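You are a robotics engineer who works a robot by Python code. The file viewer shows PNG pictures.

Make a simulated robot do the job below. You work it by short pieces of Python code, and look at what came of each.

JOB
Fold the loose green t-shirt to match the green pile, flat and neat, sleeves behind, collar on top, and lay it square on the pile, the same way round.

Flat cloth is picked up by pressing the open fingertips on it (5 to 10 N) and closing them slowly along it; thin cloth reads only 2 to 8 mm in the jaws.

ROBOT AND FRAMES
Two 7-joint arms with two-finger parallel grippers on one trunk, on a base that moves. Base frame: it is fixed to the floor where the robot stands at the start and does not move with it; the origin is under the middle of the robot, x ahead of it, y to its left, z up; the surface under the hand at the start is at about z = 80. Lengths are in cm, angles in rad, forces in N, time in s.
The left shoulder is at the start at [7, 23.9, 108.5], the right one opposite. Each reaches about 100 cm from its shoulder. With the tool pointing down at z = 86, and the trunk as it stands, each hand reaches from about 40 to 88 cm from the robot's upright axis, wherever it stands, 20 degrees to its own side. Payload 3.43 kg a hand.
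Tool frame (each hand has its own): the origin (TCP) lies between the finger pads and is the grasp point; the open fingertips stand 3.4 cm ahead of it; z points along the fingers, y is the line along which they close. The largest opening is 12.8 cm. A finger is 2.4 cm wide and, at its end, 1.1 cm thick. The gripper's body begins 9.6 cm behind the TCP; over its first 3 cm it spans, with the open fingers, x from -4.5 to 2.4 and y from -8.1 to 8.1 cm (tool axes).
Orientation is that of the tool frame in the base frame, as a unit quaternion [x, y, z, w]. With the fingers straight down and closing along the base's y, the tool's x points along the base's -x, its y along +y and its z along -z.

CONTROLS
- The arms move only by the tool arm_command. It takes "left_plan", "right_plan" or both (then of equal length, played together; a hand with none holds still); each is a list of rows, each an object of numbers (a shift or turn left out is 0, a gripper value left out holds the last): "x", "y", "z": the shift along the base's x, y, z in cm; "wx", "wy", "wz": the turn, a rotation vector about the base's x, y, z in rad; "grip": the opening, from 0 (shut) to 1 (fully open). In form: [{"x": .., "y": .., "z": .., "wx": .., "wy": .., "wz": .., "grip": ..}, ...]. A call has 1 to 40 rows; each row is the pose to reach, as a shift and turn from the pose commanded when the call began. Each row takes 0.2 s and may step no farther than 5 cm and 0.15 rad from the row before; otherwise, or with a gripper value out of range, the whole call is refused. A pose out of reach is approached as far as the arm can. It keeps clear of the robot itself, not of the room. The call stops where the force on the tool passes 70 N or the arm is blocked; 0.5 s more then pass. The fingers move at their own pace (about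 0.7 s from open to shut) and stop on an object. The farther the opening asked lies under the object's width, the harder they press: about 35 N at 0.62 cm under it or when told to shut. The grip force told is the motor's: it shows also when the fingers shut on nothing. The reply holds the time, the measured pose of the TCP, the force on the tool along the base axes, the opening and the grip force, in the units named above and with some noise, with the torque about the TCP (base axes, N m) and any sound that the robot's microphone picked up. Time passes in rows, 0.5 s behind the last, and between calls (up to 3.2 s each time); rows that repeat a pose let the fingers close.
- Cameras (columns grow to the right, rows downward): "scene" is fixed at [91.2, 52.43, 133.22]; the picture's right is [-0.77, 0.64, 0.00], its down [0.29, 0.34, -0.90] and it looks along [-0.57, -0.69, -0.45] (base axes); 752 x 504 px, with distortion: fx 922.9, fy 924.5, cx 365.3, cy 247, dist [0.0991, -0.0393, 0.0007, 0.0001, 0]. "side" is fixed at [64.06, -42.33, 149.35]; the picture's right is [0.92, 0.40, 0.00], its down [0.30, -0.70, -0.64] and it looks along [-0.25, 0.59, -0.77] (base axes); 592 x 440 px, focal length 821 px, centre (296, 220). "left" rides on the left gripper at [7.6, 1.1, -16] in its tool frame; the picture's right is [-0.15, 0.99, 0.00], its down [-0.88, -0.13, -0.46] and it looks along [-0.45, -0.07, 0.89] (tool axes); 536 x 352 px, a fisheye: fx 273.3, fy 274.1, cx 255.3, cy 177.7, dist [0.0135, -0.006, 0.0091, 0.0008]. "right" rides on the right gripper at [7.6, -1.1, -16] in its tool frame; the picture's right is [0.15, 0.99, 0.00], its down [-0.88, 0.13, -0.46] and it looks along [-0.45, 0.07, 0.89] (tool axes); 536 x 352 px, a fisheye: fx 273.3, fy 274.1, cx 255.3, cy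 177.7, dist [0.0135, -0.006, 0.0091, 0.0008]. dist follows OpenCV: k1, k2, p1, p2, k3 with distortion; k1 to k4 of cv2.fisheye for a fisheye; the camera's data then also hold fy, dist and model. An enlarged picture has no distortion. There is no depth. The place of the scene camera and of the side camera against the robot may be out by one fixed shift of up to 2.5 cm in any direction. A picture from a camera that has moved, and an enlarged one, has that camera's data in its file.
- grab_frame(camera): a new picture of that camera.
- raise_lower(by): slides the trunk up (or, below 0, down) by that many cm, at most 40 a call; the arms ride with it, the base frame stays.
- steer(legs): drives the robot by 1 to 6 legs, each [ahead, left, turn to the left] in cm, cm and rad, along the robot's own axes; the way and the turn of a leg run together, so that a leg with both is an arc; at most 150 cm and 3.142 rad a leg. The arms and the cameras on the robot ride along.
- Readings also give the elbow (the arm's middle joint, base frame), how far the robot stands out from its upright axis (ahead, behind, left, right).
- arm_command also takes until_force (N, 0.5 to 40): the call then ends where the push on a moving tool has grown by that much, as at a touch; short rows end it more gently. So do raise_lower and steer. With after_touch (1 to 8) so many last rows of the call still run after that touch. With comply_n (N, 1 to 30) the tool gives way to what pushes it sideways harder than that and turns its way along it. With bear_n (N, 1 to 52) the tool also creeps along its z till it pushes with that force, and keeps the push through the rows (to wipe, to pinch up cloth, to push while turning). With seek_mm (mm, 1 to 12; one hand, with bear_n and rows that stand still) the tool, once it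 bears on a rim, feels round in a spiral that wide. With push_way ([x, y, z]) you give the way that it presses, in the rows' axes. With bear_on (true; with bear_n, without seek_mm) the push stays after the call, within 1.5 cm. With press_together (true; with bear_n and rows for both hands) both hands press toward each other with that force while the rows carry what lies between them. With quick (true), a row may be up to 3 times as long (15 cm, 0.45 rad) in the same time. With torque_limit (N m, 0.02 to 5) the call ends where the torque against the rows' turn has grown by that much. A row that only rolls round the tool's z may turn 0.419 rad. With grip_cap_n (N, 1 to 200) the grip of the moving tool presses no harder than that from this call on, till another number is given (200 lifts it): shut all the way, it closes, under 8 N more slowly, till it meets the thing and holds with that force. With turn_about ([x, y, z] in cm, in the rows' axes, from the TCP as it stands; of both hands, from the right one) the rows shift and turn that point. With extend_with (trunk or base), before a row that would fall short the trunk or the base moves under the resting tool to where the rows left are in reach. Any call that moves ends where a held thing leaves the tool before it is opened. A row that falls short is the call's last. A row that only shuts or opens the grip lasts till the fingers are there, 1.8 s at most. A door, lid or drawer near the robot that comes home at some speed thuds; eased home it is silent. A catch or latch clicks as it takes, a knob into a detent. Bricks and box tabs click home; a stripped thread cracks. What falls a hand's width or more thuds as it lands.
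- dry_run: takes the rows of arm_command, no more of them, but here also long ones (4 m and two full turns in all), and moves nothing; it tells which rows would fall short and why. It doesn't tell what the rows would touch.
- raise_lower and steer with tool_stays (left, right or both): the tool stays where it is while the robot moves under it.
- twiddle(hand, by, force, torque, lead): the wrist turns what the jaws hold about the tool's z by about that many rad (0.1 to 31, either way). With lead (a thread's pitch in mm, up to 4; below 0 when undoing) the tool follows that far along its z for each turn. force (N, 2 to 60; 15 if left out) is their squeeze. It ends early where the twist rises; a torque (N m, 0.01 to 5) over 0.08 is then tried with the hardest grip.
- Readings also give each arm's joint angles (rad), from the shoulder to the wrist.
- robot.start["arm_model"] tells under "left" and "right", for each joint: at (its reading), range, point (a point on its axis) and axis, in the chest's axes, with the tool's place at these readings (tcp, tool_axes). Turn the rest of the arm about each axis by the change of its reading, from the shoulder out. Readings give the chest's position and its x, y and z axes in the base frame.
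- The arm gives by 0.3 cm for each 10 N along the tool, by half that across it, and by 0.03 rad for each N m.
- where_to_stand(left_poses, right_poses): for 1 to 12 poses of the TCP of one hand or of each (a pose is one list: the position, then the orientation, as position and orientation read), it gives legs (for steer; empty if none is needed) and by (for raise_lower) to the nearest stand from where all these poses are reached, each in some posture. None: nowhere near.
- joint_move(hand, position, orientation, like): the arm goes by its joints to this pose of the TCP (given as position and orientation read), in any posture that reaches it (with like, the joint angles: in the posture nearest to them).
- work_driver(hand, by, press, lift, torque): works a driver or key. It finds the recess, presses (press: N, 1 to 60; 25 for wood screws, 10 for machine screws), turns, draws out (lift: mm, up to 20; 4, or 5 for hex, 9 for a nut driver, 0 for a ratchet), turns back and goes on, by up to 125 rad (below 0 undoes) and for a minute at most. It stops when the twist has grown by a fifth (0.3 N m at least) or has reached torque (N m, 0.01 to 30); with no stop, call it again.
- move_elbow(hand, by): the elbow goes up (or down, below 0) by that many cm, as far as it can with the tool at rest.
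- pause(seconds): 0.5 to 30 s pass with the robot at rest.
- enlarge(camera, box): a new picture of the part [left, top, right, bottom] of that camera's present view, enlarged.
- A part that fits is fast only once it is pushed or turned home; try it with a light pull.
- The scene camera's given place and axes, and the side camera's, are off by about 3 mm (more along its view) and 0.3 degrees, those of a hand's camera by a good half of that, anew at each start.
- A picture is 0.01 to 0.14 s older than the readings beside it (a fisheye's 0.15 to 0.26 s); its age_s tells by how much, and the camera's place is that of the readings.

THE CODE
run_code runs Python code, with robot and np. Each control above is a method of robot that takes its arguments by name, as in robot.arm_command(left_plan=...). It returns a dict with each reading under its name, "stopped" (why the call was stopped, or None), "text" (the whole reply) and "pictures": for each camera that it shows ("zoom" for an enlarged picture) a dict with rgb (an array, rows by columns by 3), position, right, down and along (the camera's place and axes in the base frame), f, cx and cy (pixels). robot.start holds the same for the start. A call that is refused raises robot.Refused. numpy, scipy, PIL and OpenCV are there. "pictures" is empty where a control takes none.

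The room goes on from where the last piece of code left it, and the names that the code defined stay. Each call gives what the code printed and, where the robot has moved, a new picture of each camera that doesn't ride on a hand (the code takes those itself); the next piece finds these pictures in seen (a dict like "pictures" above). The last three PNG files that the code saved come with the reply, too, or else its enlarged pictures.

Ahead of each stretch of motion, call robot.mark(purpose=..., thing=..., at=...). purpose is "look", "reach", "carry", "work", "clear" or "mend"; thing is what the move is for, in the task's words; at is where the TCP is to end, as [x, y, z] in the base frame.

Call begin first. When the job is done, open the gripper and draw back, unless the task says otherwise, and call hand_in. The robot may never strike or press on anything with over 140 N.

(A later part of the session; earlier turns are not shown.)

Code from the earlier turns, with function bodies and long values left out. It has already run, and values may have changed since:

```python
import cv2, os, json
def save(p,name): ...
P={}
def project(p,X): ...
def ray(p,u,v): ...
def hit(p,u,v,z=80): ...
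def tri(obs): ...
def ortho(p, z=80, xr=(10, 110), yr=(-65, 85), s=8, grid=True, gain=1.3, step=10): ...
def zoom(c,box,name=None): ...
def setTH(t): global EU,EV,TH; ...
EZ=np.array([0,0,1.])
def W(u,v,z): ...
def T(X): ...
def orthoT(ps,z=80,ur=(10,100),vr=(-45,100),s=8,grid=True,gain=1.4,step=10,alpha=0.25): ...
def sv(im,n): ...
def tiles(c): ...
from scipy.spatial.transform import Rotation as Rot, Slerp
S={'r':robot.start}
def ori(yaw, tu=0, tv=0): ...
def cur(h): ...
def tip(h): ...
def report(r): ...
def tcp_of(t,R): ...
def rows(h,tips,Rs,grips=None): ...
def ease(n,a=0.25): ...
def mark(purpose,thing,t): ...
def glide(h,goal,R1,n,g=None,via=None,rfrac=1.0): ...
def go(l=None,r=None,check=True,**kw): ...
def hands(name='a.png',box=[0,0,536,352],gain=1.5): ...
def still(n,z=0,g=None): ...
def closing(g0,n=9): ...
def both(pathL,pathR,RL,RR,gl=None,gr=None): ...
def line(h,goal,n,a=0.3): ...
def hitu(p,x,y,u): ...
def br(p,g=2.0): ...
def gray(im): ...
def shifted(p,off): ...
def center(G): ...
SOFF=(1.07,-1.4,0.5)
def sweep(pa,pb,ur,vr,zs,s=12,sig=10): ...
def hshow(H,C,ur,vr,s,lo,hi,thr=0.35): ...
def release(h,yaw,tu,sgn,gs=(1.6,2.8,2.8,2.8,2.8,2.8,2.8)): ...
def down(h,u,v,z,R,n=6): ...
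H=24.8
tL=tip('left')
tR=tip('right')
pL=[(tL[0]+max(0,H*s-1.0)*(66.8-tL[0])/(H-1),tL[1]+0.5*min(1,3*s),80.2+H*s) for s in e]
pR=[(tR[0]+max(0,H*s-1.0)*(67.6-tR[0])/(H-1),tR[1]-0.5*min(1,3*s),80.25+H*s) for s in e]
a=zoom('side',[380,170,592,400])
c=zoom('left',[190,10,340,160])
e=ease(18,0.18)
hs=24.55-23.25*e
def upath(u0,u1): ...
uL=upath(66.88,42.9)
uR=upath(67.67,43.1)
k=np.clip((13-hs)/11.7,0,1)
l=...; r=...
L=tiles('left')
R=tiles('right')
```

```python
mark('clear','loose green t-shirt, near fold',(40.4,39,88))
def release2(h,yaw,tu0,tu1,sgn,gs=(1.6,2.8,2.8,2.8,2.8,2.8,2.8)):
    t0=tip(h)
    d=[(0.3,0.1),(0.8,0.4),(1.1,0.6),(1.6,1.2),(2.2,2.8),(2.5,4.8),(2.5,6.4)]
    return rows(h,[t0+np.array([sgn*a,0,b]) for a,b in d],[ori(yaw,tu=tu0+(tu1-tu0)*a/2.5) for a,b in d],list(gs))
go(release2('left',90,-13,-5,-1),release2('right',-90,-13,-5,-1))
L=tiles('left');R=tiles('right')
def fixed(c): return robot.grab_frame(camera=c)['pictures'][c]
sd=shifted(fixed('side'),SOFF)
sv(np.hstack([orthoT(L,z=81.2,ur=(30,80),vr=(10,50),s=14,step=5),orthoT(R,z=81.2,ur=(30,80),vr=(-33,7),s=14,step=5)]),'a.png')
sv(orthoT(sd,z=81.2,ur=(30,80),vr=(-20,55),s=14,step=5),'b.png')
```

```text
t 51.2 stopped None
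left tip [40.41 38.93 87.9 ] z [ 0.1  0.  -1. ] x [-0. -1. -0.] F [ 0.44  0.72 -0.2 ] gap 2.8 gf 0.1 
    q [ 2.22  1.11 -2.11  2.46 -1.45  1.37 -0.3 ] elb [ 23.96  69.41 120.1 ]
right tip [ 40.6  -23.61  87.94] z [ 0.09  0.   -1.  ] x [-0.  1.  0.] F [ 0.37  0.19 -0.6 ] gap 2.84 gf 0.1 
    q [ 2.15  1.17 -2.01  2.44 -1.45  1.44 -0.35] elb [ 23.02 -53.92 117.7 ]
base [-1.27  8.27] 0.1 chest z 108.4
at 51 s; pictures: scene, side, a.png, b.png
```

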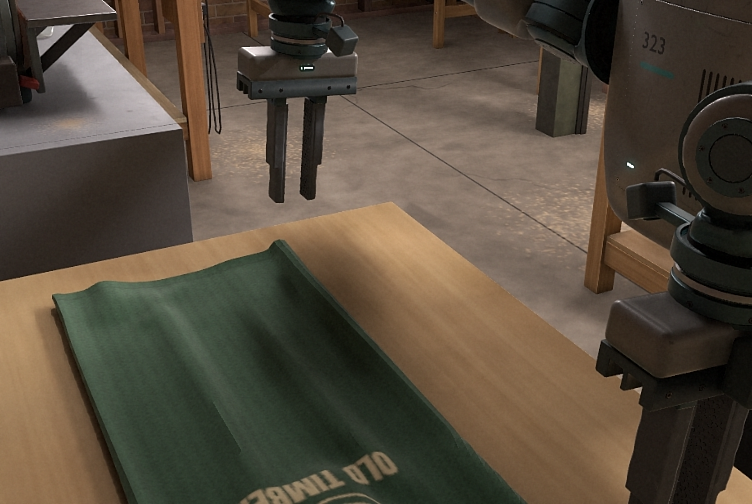

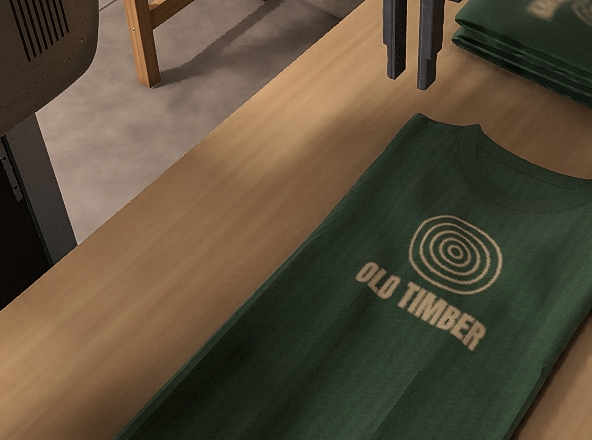

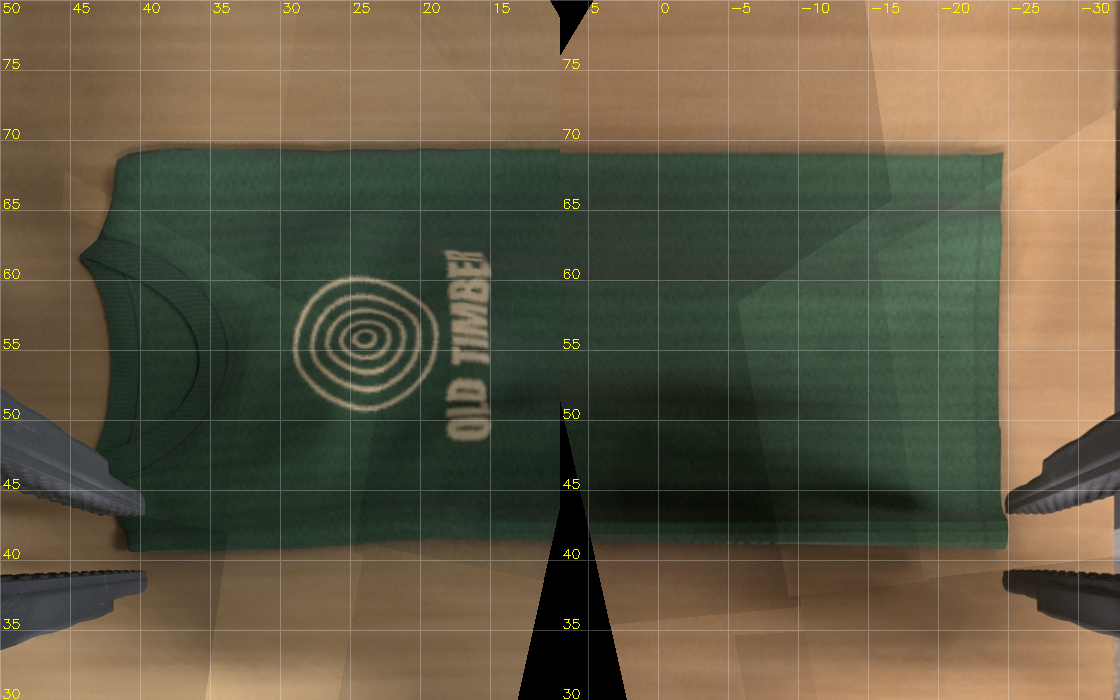

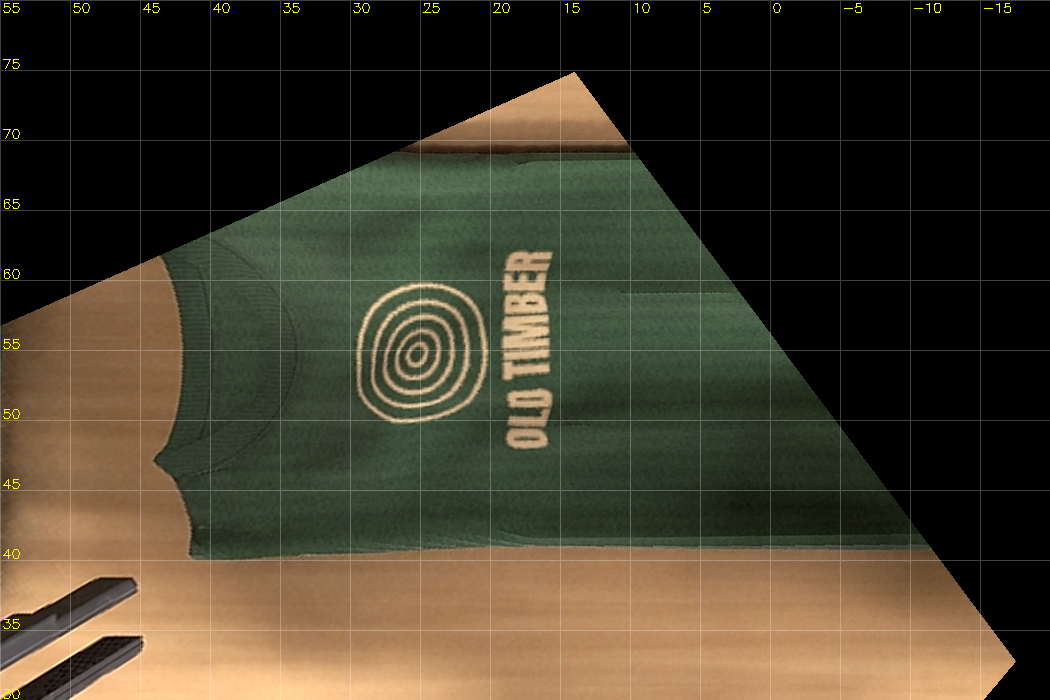

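```python
s1=[shifted(zoom('side',b),SOFF) for b in ([250,100,592,440],[380,180,592,340],[330,280,560,440],[350,110,560,270],[220,260,440,440])]
ur=(38,72);vr=(8,46)
H,C=sweep(s1,L,ur,vr,np.arange(79.8,85,0.1),sig=8)
sv(np.hstack([hshow(H,C,ur,vr,12,80,84),orthoT(L,z=82,ur=ur,vr=vr,s=12,step=5),orthoT(s1,z=82,ur=ur,vr=vr,s=12,step=5)]),'a.png')
for v in (38,34,30,26,22,19,17,13):
    c=int((vr[1]-v)*12); print(v,[ (u,float(round(H[int((ur[1]-u)*12),c],1))) for u in range(42,69,2) if C[int((ur[1]-u)*12),c]>0.4])
b=zoom('scene',[30,220,560,504]); sv(br(b,2.2),'b.png')
```

```text
38 [(42, 82.1), (44, 81.3), (46, 81.1), (48, 80.9), (50, 80.4), (58, 80.9), (60, 80.9), (62, 80.8)]
34 [(42, 81.6), (44, 81.4), (46, 81.3), (48, 81.2), (50, 81.2), (52, 81.4), (54, 81.3), (56, 81.2), (58, 81.2), (60, 81.1), (62, 84.0)]
30 [(42, 81.6), (44, 81.5), (46, 81.7), (48, 84.6), (50, 81.8), (52, 82.2), (54, 81.8), (56, 81.7), (58, 81.7), (60, 81.8), (62, 84.2), (64, 82.2)]
26 [(42, 81.6), (44, 79.8), (46, 81.4), (48, 82.0), (50, 82.5), (52, 82.6), (54, 83.2), (56, 82.0), (58, 81.5), (60, 81.6), (62, 81.9), (64, 82.3), (66, 81.4)]
22 [(42, 82.0), (46, 81.2), (48, 81.3), (50, 81.8), (52, 82.3), (54, 82.6), (56, 81.6), (58, 82.4), (60, 81.6), (62, 81.4), (64, 81.2), (66, 81.3), (68, 81.1)]
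19 [(42, 82.0), (46, 81.3), (48, 81.8), (50, 81.7), (52, 81.8), (54, 82.4), (56, 82.4), (58, 82.1), (60, 82.0), (64, 81.1), (66, 83.6), (68, 81.2)]
17 [(42, 80.8), (44, 83.4), (46, 81.5), (48, 81.9), (50, 81.9), (52, 81.8), (54, 82.1), (56, 85.0), (58, 82.0), (60, 82.0), (62, 81.2), (64, 81.1), (66, 81.1), (68, 81.1)]
13 [(42, 80.7), (46, 81.2), (48, 81.5), (50, 82.1), (52, 81.5), (56, 81.2), (58, 81.6), (62, 82.1), (64, 81.0), (66, 81.1), (68, 81.1)]
at 51 s; pictures: a.png, b.png
```

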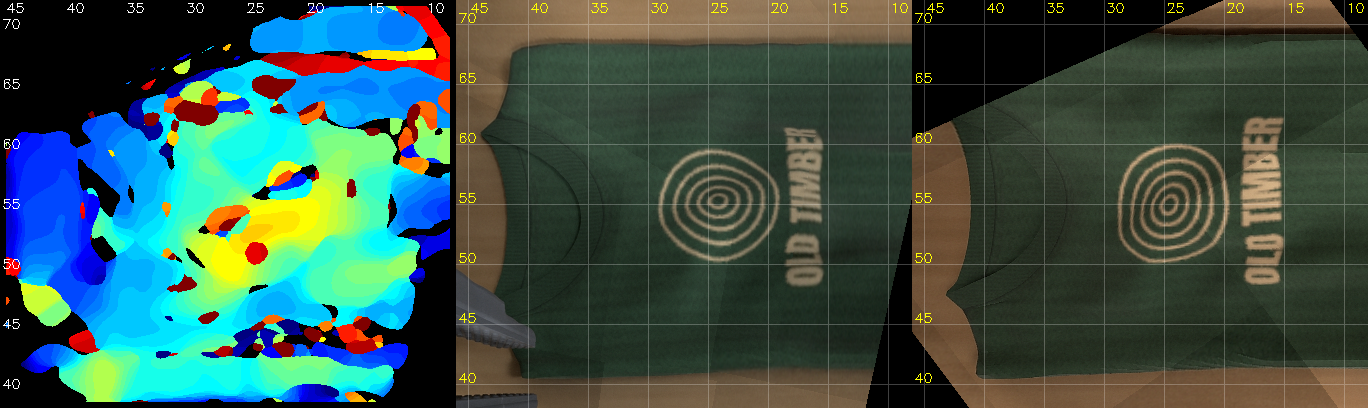

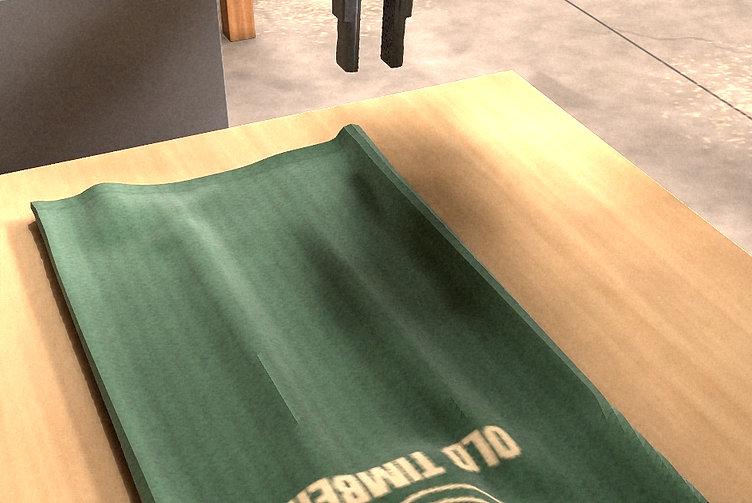

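```python
a=zoom('left',[0,0,536,352]); b=zoom('left',[380,100,536,300]); 
sv(np.hstack([br(a,1.5),br(b,1.5)]),'a.png')
VM=8.5
for lean in (0,5):
    l=glide('left',(44.4,VM,83),ori(180,tu=-lean),16,g=5,via=(44.4,VM+4,93))
    r=glide('right',(65.8,VM,83),ori(0,tu=lean),16,g=5,via=(65.8,VM-4,93))
    go(l,r,check='only')
def pose(t,R): return [float(x) for x in tcp_of(t,R)]+[float(x) for x in R.as_quat()]
print(robot.where_to_stand(left_poses=[pose((70,79.8,122),ori(90,tu=-12,tv=5)),pose((38,79.8,88),ori(90,tu=-15,tv=5))],right_poses=[pose((70,58.4,122),ori(-90,tu=-12,tv=-5)),pose((38,58.4,88),ori(-90,tu=-15,tv=-5))])['text'])
```

```text
DRY: every row is in reach
DRY: every row is in reach
legs: [[15.0, 30.0, 0.0]]
by: 30.0
at 51 s; pictures: scene, side, a.png
```

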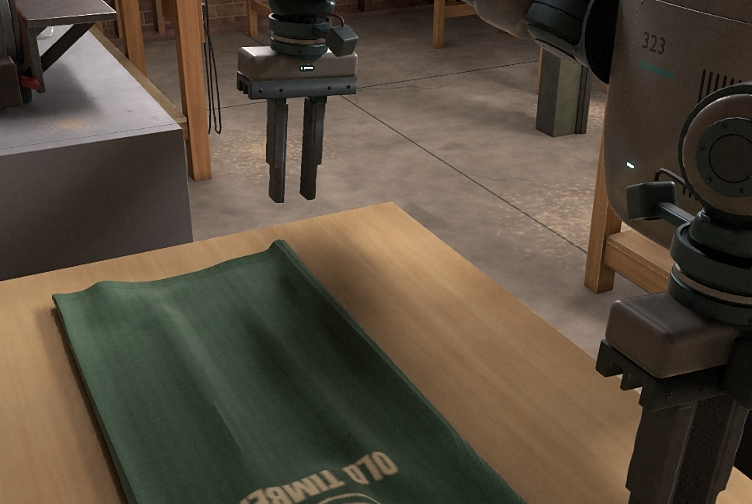

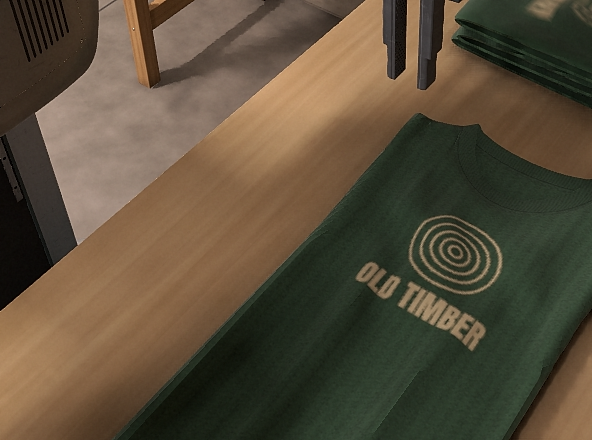

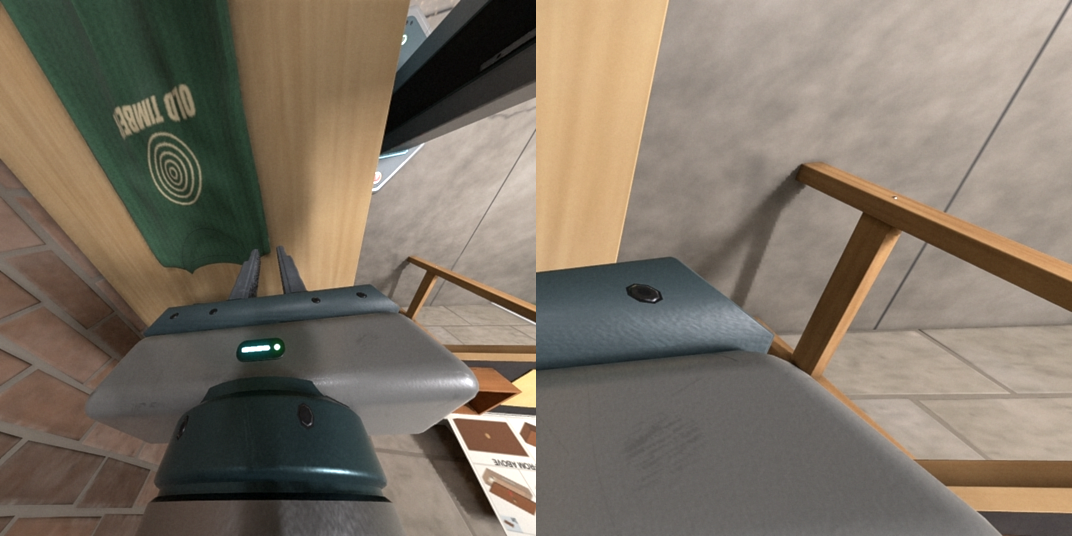

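```python
sc=fixed('scene')
# scene camera shift from table corner, logo and finger tips
print('corner',T(hit(P['scene'],391,202,80)))
a=zoom('scene',[580,150,752,330]); b=zoom('scene',[220,0,400,210])
def draw(p,h,off):
    im=br(p,2.0).copy(); pos,R=cur(h); q=shifted(p,off)
    for loc,col in [((7.6,1.1 if h=='left' else -1.1,-16),(255,0,0)),((11,1.1 if h=='left' else -1.1,-18),(255,255,0)),((10,1.1 if h=='left' else -1.1,-18),(0,255,255)),((0,1.95,3.4),(0,255,0)),((0,-1.95,3.4),(0,255,0))]:
        u,v=project(q,pos+R.apply(loc)); cv2.circle(im,(int(u),int(v)),4,col,-1)
    return im
c0=T(hit(P['scene'],391,202,80)); COFF=(21.9-c0[0],-33.0-c0[1],0); print(COFF)
sv(np.vstack([draw(a,'left',COFF),draw(b,'right',COFF)]),'a.png')
```

```text
corner [ 19.19 -34.75  80.  ]
(np.float64(2.71066302946074), np.float64(1.7461819495861732), 0)
at 51 s; pictures: a.png
```

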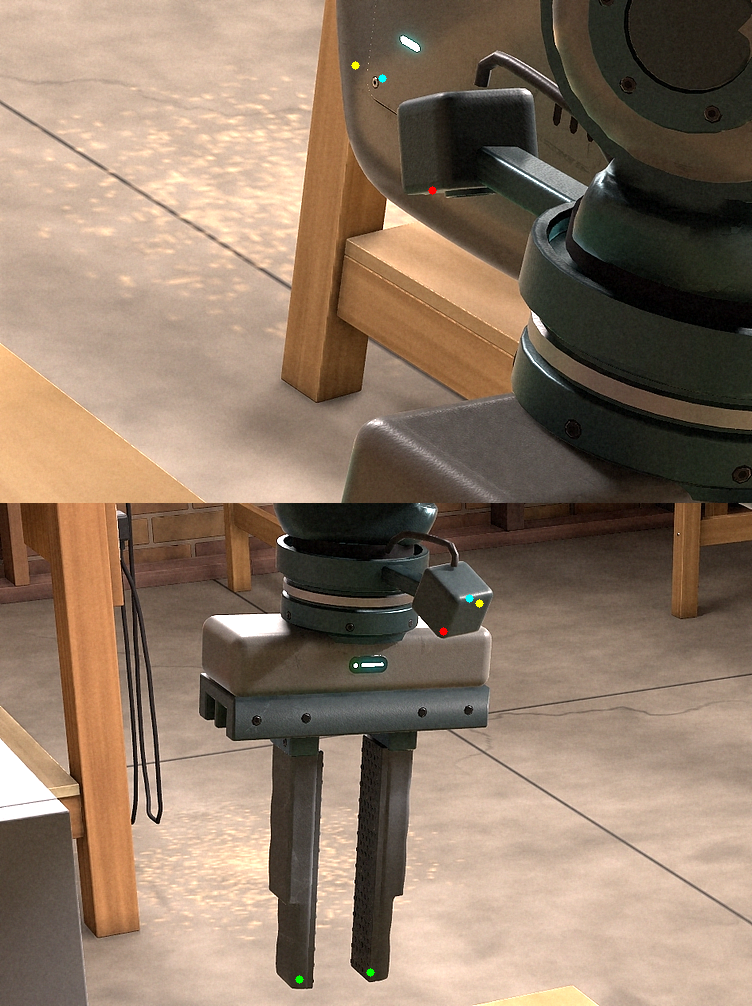

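```python
def poses(h,plan):
    p0,Ro=cur(h); return [(p0+np.array([w.get('x',0),w.get('y',0),w.get('z',0)]),Rot.from_rotvec([w.get('wx',0),w.get('wy',0),w.get('wz',0)])*Ro) for w in plan]
def camgap(l,r):
    return np.array([np.linalg.norm(a[0]+a[1].apply([8.4,1.1,-17.5])-b[0]-b[1].apply([8.4,-1.1,-17.5])) for a,b in zip(poses('left',l),poses('right',r))])
RLp=ori(180,tu=-4.5); RRp=ori(0,tu=4.5)
l=glide('left',(44.4,VM,83),RLp,16,g=5,via=(44.4,VM+2,92))
r=glide('right',(65.8,VM,83),RRp,16,g=5,via=(65.8,VM-2,92))
print(camgap(l,r))
mark('reach','folded strip of the t-shirt, middle line',(44.4,VM,80.4))
if camgap(l,r).min()>7:
    go(l,r)
    L=tiles('left');R=tiles('right')
    sv(np.hstack([orthoT(L,z=81,ur=(35,75),vr=(-30,50),s=9,step=5),orthoT(R,z=81,ur=(35,75),vr=(-30,50),s=9,step=5)]),'a.png')
```

```text
[44.58 41.13 35.71 28.84 22.01 16.31 11.84  8.74  7.16  6.86  7.16  7.52  7.74  7.84  7.91  7.93]
at 51 s; pictures: none, as the robot has not moved
```

```python
l=glide('left',(44.4,VM,83),RLp,16,g=5,via=(42.5,VM+5,92))
r=glide('right',(65.8,VM,83),RRp,16,g=5,via=(67.5,VM-5,92))
print(camgap(l,r))
if camgap(l,r).min()>7.4:
    go(l,r)
    L=tiles('left');R=tiles('right')
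    sv(np.vstack([orthoT(L,z=81,ur=(35,75),vr=(-30,50),s=12,step=5),orthoT(R,z=81,ur=(35,75),vr=(-30,50),s=12,step=5)]),'a.png')
```

```text
[44.7  41.61 36.76 30.61 24.48 19.34 15.23 12.19 10.2   9.13  8.66  8.45  8.28  8.11  7.98  7.93]
Traceback (most recent call last):
  File "code34", line 6, in <module>
    go(l,r)
    ~~^^^^^
  File "code11", line 10, in go
    res=robot.arm_command(**a,**kw); report(res); S['last']=res
Refused: row 5 steps farther than a row can; nothing moved
at 51 s; pictures: scene, side
```

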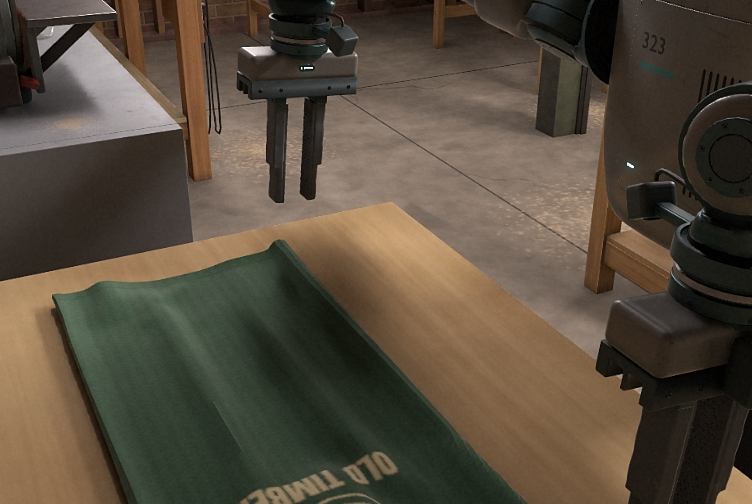

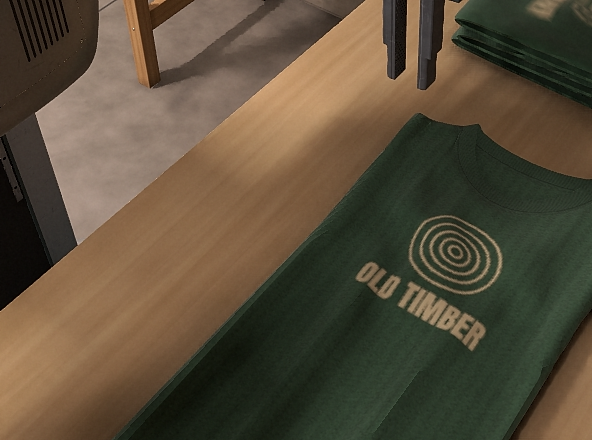

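```python
l=glide('left',(44.4,VM,83),RLp,20,g=5,via=(42.5,VM+5,92))
r=glide('right',(65.8,VM,83),RRp,20,g=5,via=(67.5,VM-5,92))
go(l,r)
L=tiles('left');R=tiles('right')
sv(np.vstack([orthoT(L,z=81,ur=(35,75),vr=(-30,50),s=12,step=5),orthoT(R,z=81,ur=(35,75),vr=(-30,50),s=12,step=5)]),'a.png')
```

```text
t 55.8 stopped None
left tip [44.38  8.58 83.03] z [ 0.08 -0.   -1.  ] x [ 1.   -0.    0.08] F [ 0.26 -0.25  0.4 ] gap 4.96 gf 0.0 
    q [ 2.07  0.19 -2.06  2.14 -1.41  1.03  1.8 ] elb [ 43.94  37.6  127.4 ]
right tip [65.83  8.52 82.97] z [-0.08  0.   -1.  ] x [-1.    0.    0.08] F [-0.37 -0.19  0.  ] gap 5.04 gf 0.1 
    q [ 1.72  0.16 -1.79  1.25 -1.3   1.47 -2.08] elb [ 48.43 -19.23 114.2 ]
base [-1.27  8.27] 0.1 chest z 108.38
at 56 s; pictures: scene, side, a.png
```

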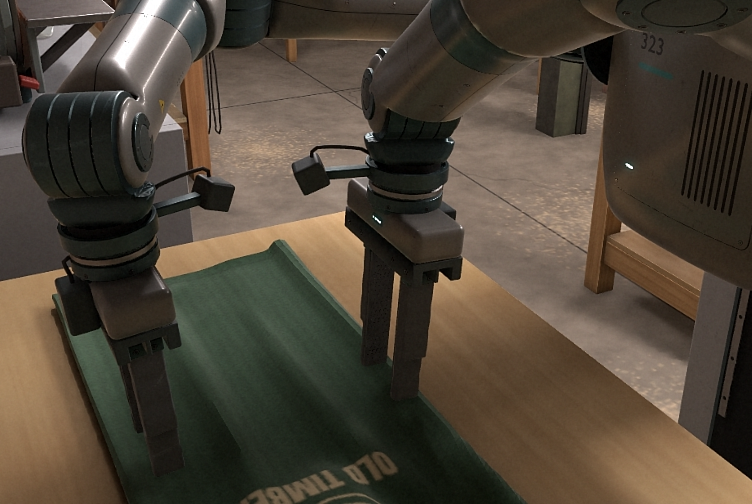

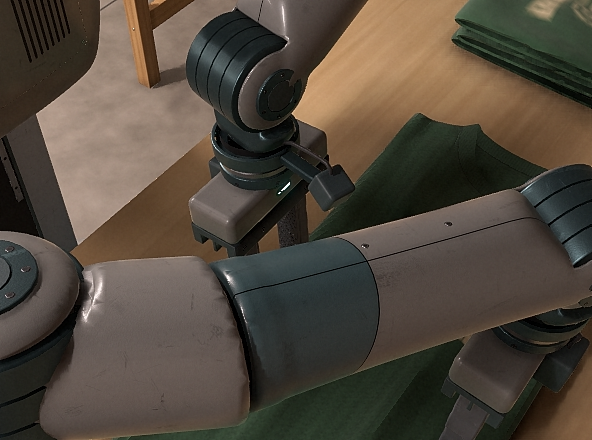

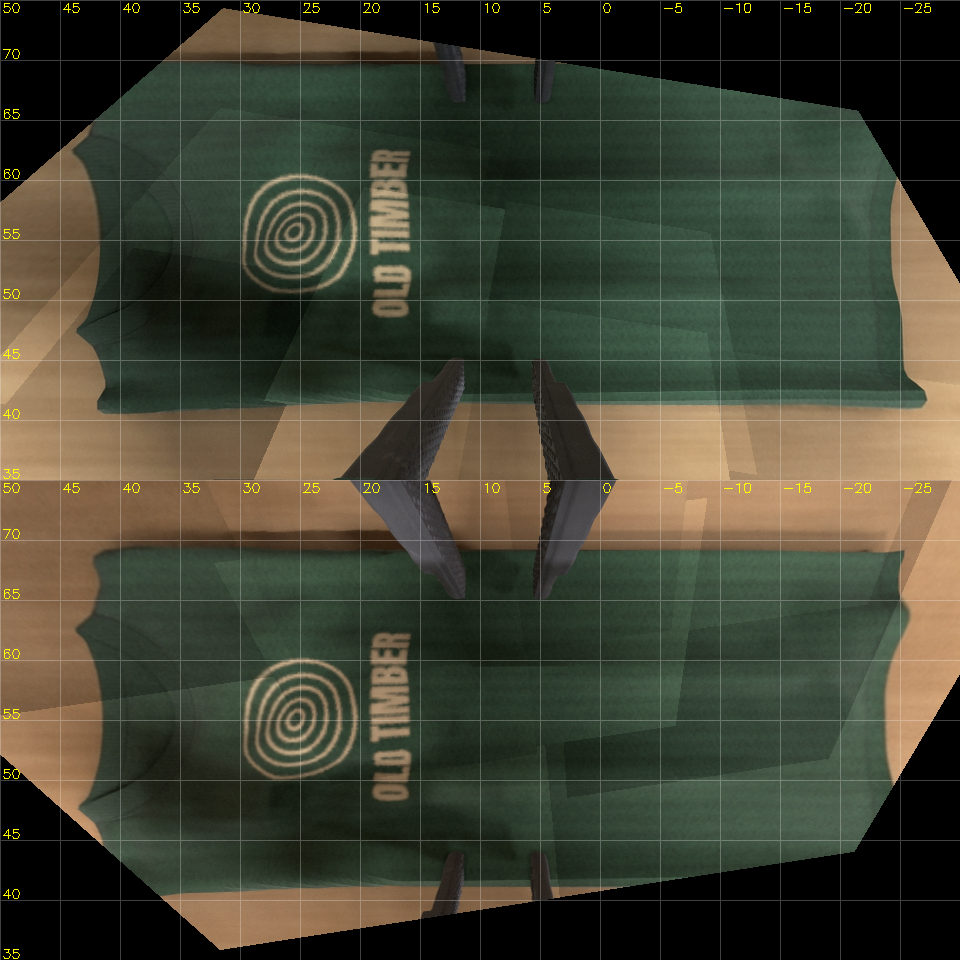

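```python
go(down('left',44.6,VM,81.1,RLp,n=7),down('right',66.0,VM,81.1,RRp,n=7),check=False,bear_n=8)
f=[S['r'][h+'_wrist_force'][2] for h in ('left','right')]
if min(f)>4:
    pl=[dict(grip=float(g/12.8),z=0.001*i) for i,g in enumerate(np.linspace(5,1.1,12)[1:])]+[dict(grip=0,z=0.011)]*3
    go(pl,pl,check=False,bear_n=8)
    a,b=hands('a.png',[130,0,400,250],gain=2)
```

```text
t 57.7 stopped None
left tip [44.64  8.44 80.51] z [ 0.07 -0.   -1.  ] x [1.   0.01 0.07] F [0.17 0.56 8.6 ] gap 4.96 gf 0.1 
    q [ 2.02  0.17 -2.09  2.13 -1.47  1.01  1.83] elb [ 44.9  37.  125.6]
right tip [65.95  8.49 80.54] z [-0.07  0.   -1.  ] x [-1.    0.01  0.07] F [-0.75 -0.28  8.2 ] gap 5.04 gf 0.1 
    q [ 1.69  0.16 -1.8   1.25 -1.33  1.44 -2.08] elb [ 48.6  -19.08 112.6 ]
base [-1.27  8.28] 0.1 chest z 108.37
t 61.3 stopped stopped in row 8 (right hand): the held thing left the tool; the commanded pose is now the measured one
left tip [44.67  8.43 80.63] z [ 0.08 -0.   -1.  ] x [1.   0.   0.08] F [ 0.26 -0.25  2.9 ] gap 2.04 gf 1.9 
    q [ 2.02  0.17 -2.08  2.13 -1.47  1.01  1.83] elb [ 44.9  37.  125.6]
right tip [65.9   8.62 80.63] z [-0.07 -0.   -1.  ] x [-1.   -0.    0.07] F [-1.94 -0.47  3.1 ] gap 2.0 gf 1.1 
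    q [ 1.69  0.15 -1.8   1.25 -1.33  1.45 -2.08] elb [ 48.57 -18.99 112.7 ]
base [-1.27  8.27] 0.1 chest z 108.36
at 62 s; pictures: scene, side, a.png
```

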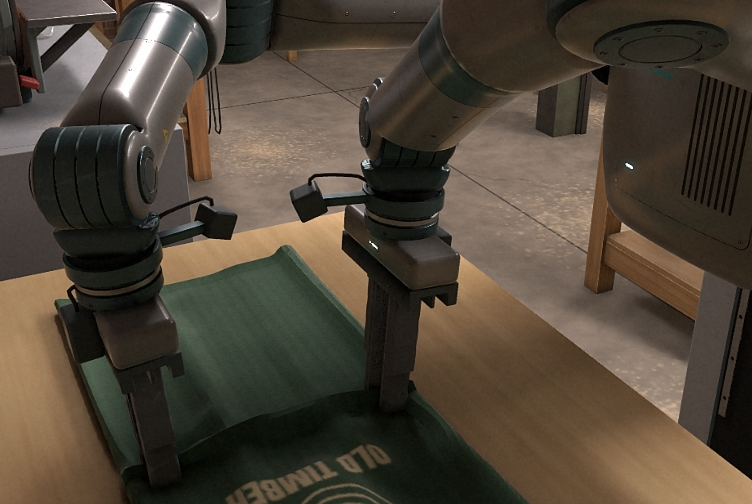

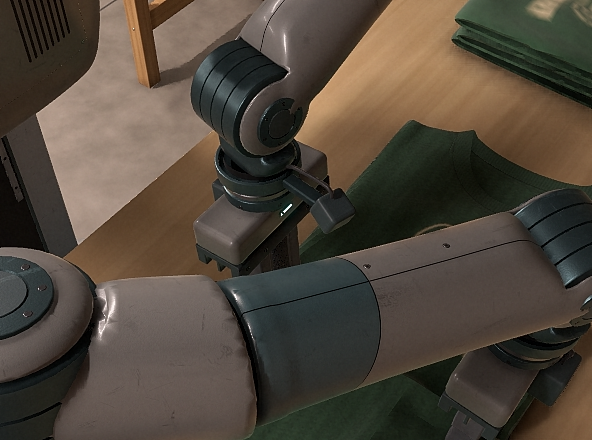

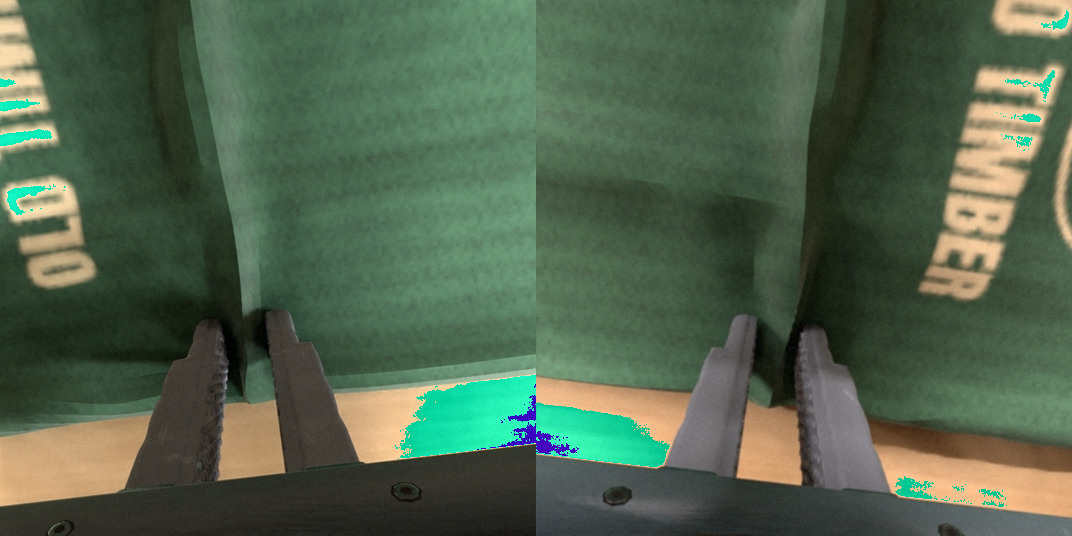

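```python
def hands(name='a.png',box=[0,0,536,352],gain=1.5):
    a=zoom('left',box);b=zoom('right',box)
    sv(np.hstack([br(a,gain),br(b,gain)]),name); return a,b
pl=[dict(z=0.0)]*3+[dict(grip=0,z=0.001*i) for i in range(1,6)]
go(pl,pl,check=False,bear_n=8)
a,b=hands('a.png',[170,60,360,250],gain=1.8)
```

```text
t 69.8 stopped None
left tip [44.68  8.41 80.58] z [ 0.08 -0.   -1.  ] x [1.   0.01 0.08] F [ 0.72 -0.44  7.7 ] gap 0.72 gf 19.2 
    q [ 2.02  0.18 -2.08  2.13 -1.47  1.01  1.83] elb [ 44.88  37.1  125.5 ]
right tip [65.86  8.58 80.57] z [-0.07 -0.   -1.  ] x [-1.    0.    0.07] F [-0.71 -0.48  7.6 ] gap 0.64 gf 16.5 
    q [ 1.69  0.16 -1.8   1.25 -1.34  1.44 -2.08] elb [ 48.6  -19.08 112.7 ]
base [-1.27  8.27] 0.1 chest z 108.39
at 70 s; pictures: scene, side, a.png
```

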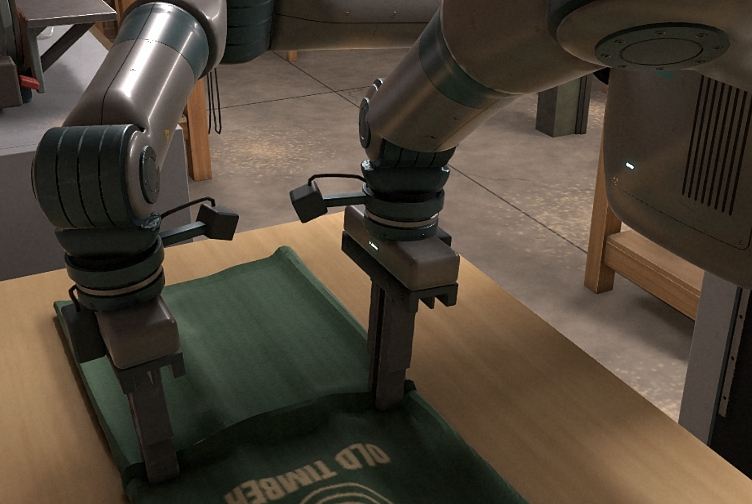

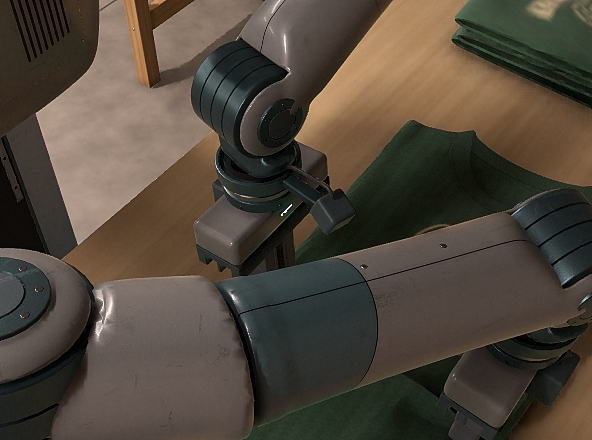

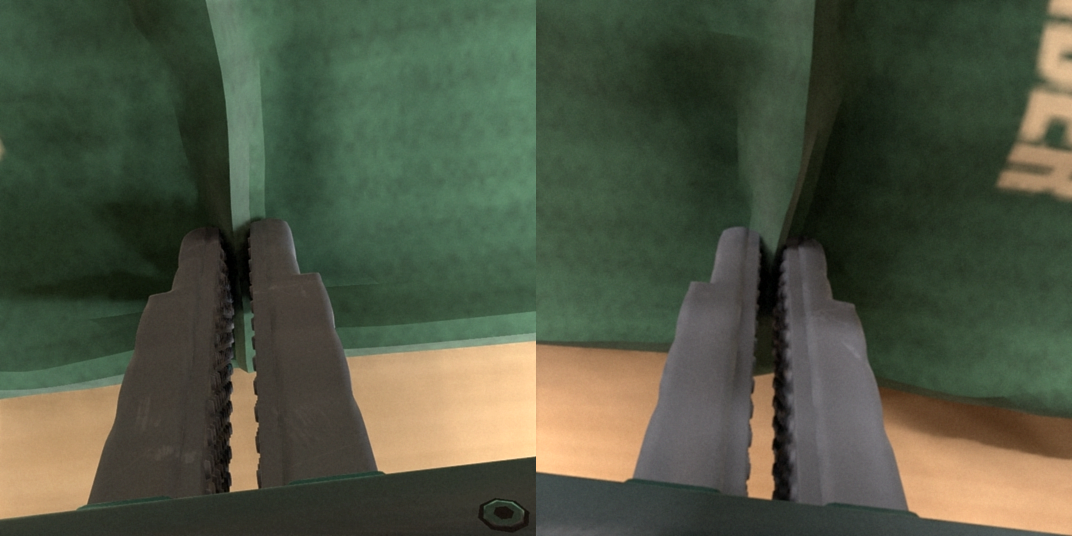

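```python
mark('carry','folded t-shirt, onto the green pile',(38,79.8,88))
e=ease(14,0.22); tL=tip('left');tR=tip('right')
pL=[tL+np.array([-0.15*min(1,4*s),13*s,20.5*s]) for s in e]; pR=[tR+np.array([0.15*min(1,4*s),13*s,20.5*s]) for s in e]
l,r=both(pL,pR,RLp,RRp,[0]*14,[0]*14)
go(l,r)
a,b=hands('a.png',[0,0,536,300],gain=1.6)
```

```text
t 73.9 stopped None
left tip [ 44.57  21.33 100.72] z [ 0.08 -0.   -1.  ] x [1.   0.01 0.08] F [ 0.8  -0.32 -0.9 ] gap 0.72 gf 19.6 
    q [ 2.35  0.58 -1.93  2.16 -1.05  1.32  1.41] elb [ 33.27  53.34 133.9 ]
right tip [ 66.01  21.54 100.71] z [-0.08 -0.01 -1.  ] x [-1.    0.    0.08] F [-0.7   0.35 -0.5 ] gap 0.6 gf 16.0 
    q [ 1.9  -0.23 -1.65  0.65 -1.19  1.78 -2.23] elb [ 44.7   -2.43 121.6 ]
base [-1.27  8.27] 0.1 chest z 108.44
at 74 s; pictures: scene, side, a.png
```

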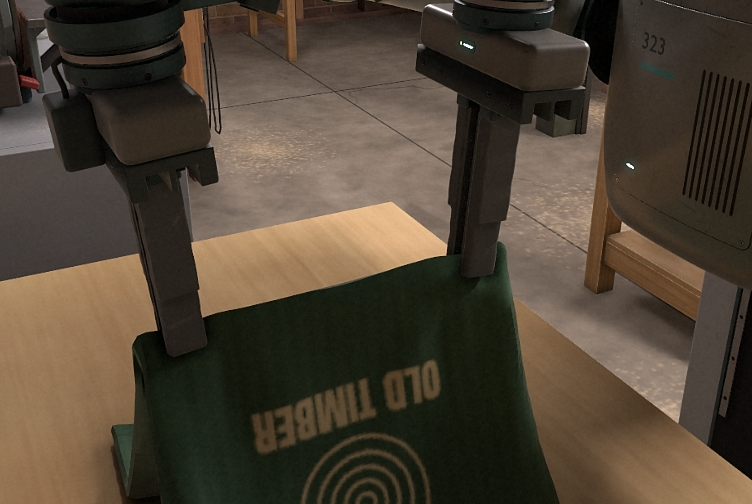

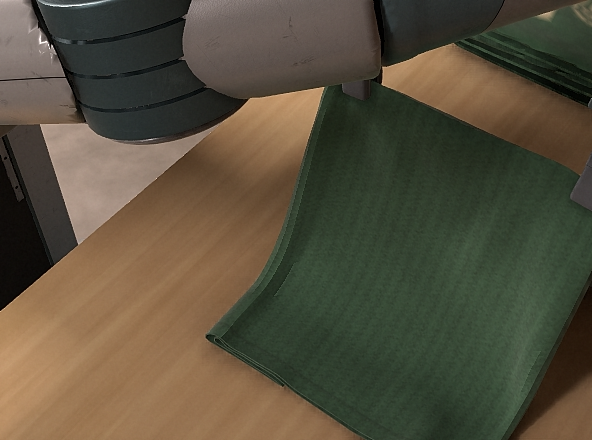

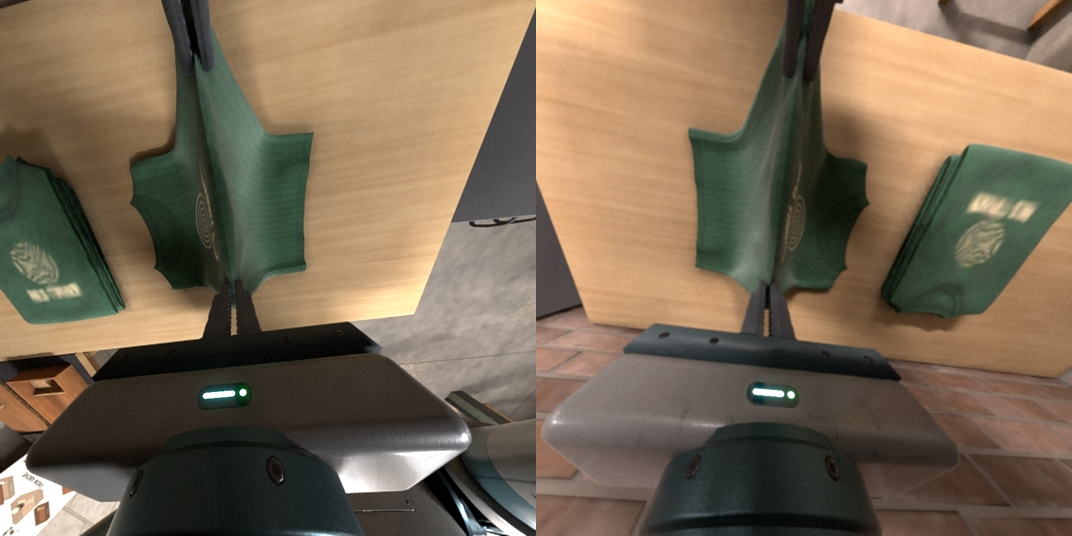

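```python
r=robot.raise_lower(by=21); report(r)
a,b=hands('a.png',[0,0,536,300],gain=1.6)
```

```text
t 80.8 stopped None
left tip [ 44.59  21.47 121.62] z [ 0.08 -0.   -1.  ] x [1.   0.01 0.08] F [ 0.36 -0.22 -0.4 ] gap 0.72 gf 19.4 
    q [ 2.35  0.58 -1.93  2.17 -1.05  1.32  1.41] elb [ 33.15  53.41 155.  ]
right tip [ 66.07  21.58 121.67] z [-0.08 -0.01 -1.  ] x [-1.    0.    0.08] F [-0.8   0.32 -0.7 ] gap 0.6 gf 15.6 
    q [ 1.91 -0.23 -1.67  0.66 -1.17  1.77 -2.23] elb [ 44.63  -2.55 142.7 ]
base [-1.27  8.27] 0.1 chest z 129.42
at 81 s; pictures: scene, side, a.png
```

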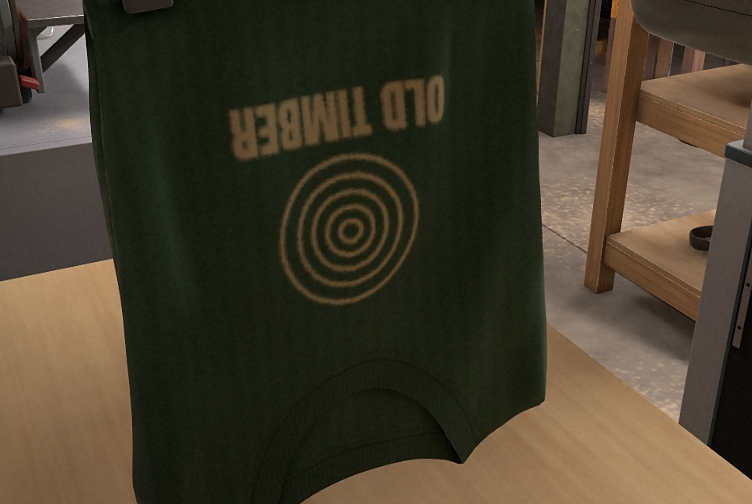

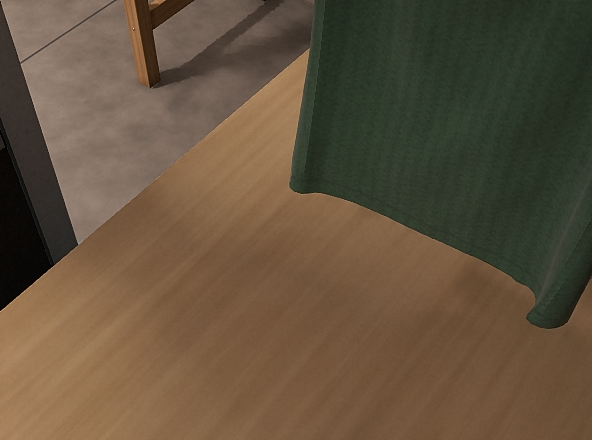

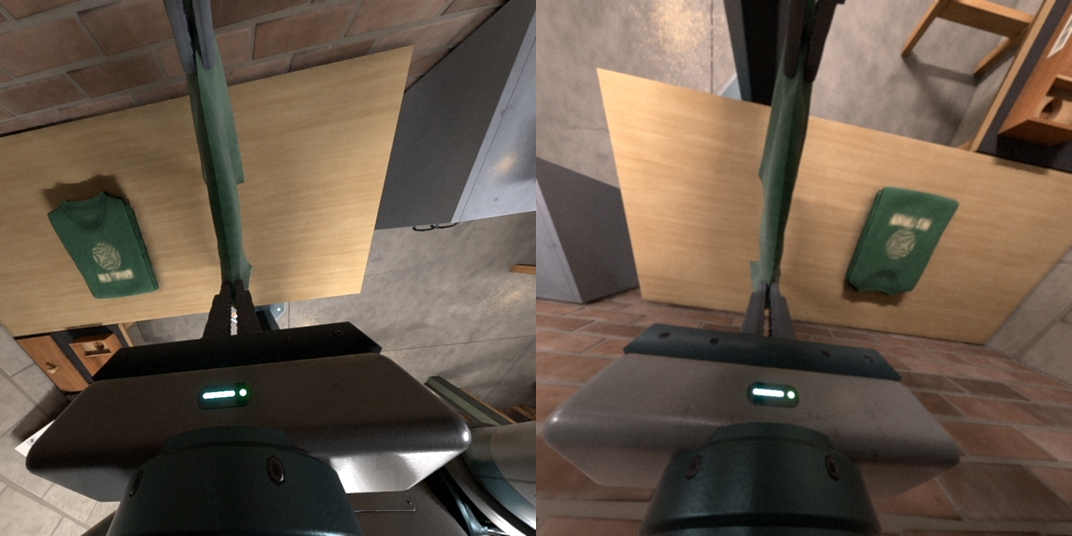

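```python
a=zoom('right',[440,130,536,260]); print(project(a,P['scene']['position']+W(*COFF))); sv(br(a,1.5),'a.png')
tL=tip('left');tR=tip('right'); HALF=np.linalg.norm((tR-tL)[:2])/2; MID0=(tL+tR)/2; print(HALF,MID0)
def pair(mid,ang,tilt):
    # ang: turn of the pair about z (deg, 0 = as picked up); tilt: lean toward the hem half's side
    Rz=Rot.from_rotvec(EZ*np.radians(ang)); Rt=Rot.from_rotvec(EU*np.radians(tilt))
    d=np.array([np.cos(np.radians(ang)),np.sin(np.radians(ang)),0])*HALF
    return (np.array(mid)-d,Rz*Rt*RLp),(np.array(mid)+d,Rz*Rt*RRp)
def pairrows(seq,g=None):
    pp=[pair(*s) for s in seq]
    return rows('left',[p[0][0] for p in pp],[p[0][1] for p in pp],g),rows('right',[p[1][0] for p in pp],[p[1][1] for p in pp],g)
print(T(pair(MID0,-90,30)[0][1].apply([0,0,1.])))
for bu,bv in [(-4,47),(-8,47),(-8,50),(-10,47)]:
    off=np.array([-1.27-bu,8.27-bv,0])
    A=np.array([70.5,69.1,121.6])+off; B=np.array([37.5,69.1,87.3])+off
    seq=[(MID0+(A-MID0)*s,-90*s,22*s) for s in np.linspace(0,1,13)[1:]]+[(A+(B-A)*s,-90,22+26*s*s) for s in np.linspace(0,1,13)[1:]]+[(B+np.array([-6,0,4]),-90,40)]
    l,r=pairrows(seq); print(bu,bv,robot.dry_run(left_plan=l,right_plan=r)['text'][:700])
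```

```text
(array(1201.17), array(923.04))
10.741334966295915 [ 55.33  21.52 121.65]
[ 0.5  -0.08 -0.86]
-4 47 left hand would fall short: row 21, 22, 23, 24, 25 (row 21: joint 4 at its end (1 is at the shoulder); short by 0.5 cm and 0.0 rad; the last pose is in reach with the trunk moved by 10.0 cm; with extend_with the robot looks for a place from which the rows are in reach)
right hand would fall short: row 25 (row 25: the arm would meet the robot's body; short by 1.5 cm and 0.035 rad; the last pose is in reach with the trunk moved by 10.0 cm; with extend_with the robot looks for a place from which the rows are in reach)
-8 47 left hand would fall short: row 25 (row 25: joint 4, 5 at its end (1 is at the shoulder); short by 6.3 cm and 0.122 rad; the last pose is in reach with the trunk moved by 10.0 cm; with extend_with the robot looks for a place from which the rows are in reach)
-8 50 left hand would fall short: row 23, 24, 25 (row 23: joint 4, 5 at its end (1 is at the shoulder); short by 2.1 cm and 0.035 rad; the last pose is in reach with the trunk moved by 10.0 cm; with extend_with the robot looks for a place from which the rows are in reach)
-10 47 left hand would fall short: row 25 (row 25: joint 4 at its end (1 is at the shoulder); short by 5.1 cm and 0.105 rad; the last pose is in reach with the trunk moved by 10.0 cm; with extend_with the robot looks for a place from which the rows are in reach)
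at 81 s; pictures: scene, side, a.png
```

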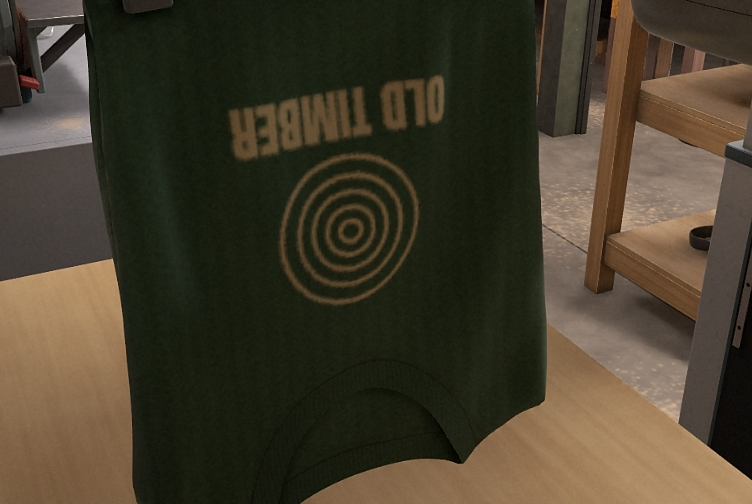

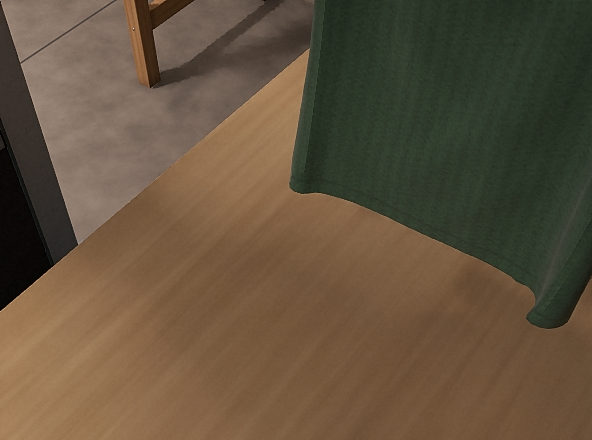

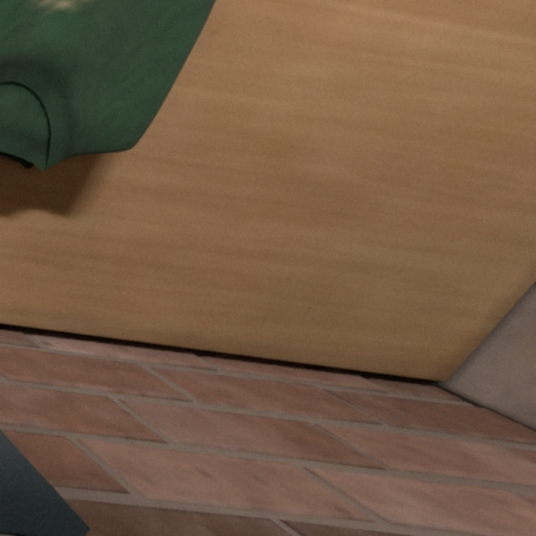

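```python
for bu,bv,t0 in [(-12,46,26),(-14,46,30),(-14,48,30),(-12,44,28)]:
    off=np.array([-1.27-bu,8.27-bv,0])
    A=np.array([70.5,69.1,121.6])+off; B=np.array([37.0,69.1,87.3])+off
    seq=[(MID0+(A-MID0)*s,-90*s,t0*s) for s in np.linspace(0,1,13)[1:]]+[(A+(B-A)*s,-90,t0+(48-t0)*s*s) for s in np.linspace(0,1,13)[1:]]+[(B+np.array([-4,0,1]),-90,44),(B+np.array([-5.5,0,5]),-90,28),(B+np.array([-5.5,0,14]),-90,8)]
    l,r=pairrows(seq); print(bu,bv,robot.dry_run(left_plan=l,right_plan=r)['text'][:700])
```

```text
-12 46 left hand would fall short: row 26, 27 (row 26: joint 4 at its end (1 is at the shoulder); short by 4.7 cm and 0.297 rad; another posture of the arm reaches the last pose; with extend_with the robot looks for a place from which the rows are in reach)
-14 46 every row is in reach
-14 48 left hand would fall short: row 26, 27 (row 26: joint 4 at its end (1 is at the shoulder); short by 3.8 cm and 0.244 rad; another posture of the arm reaches the last pose; with extend_with the robot looks for a place from which the rows are in reach)
-12 44 left hand would fall short: row 26, 27 (row 26: joint 4 at its end (1 is at the shoulder); short by 3.5 cm and 0.227 rad; another posture of the arm reaches the last pose; with extend_with the robot looks for a place from which the rows are in reach)
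at 81 s; pictures: scene, side
```

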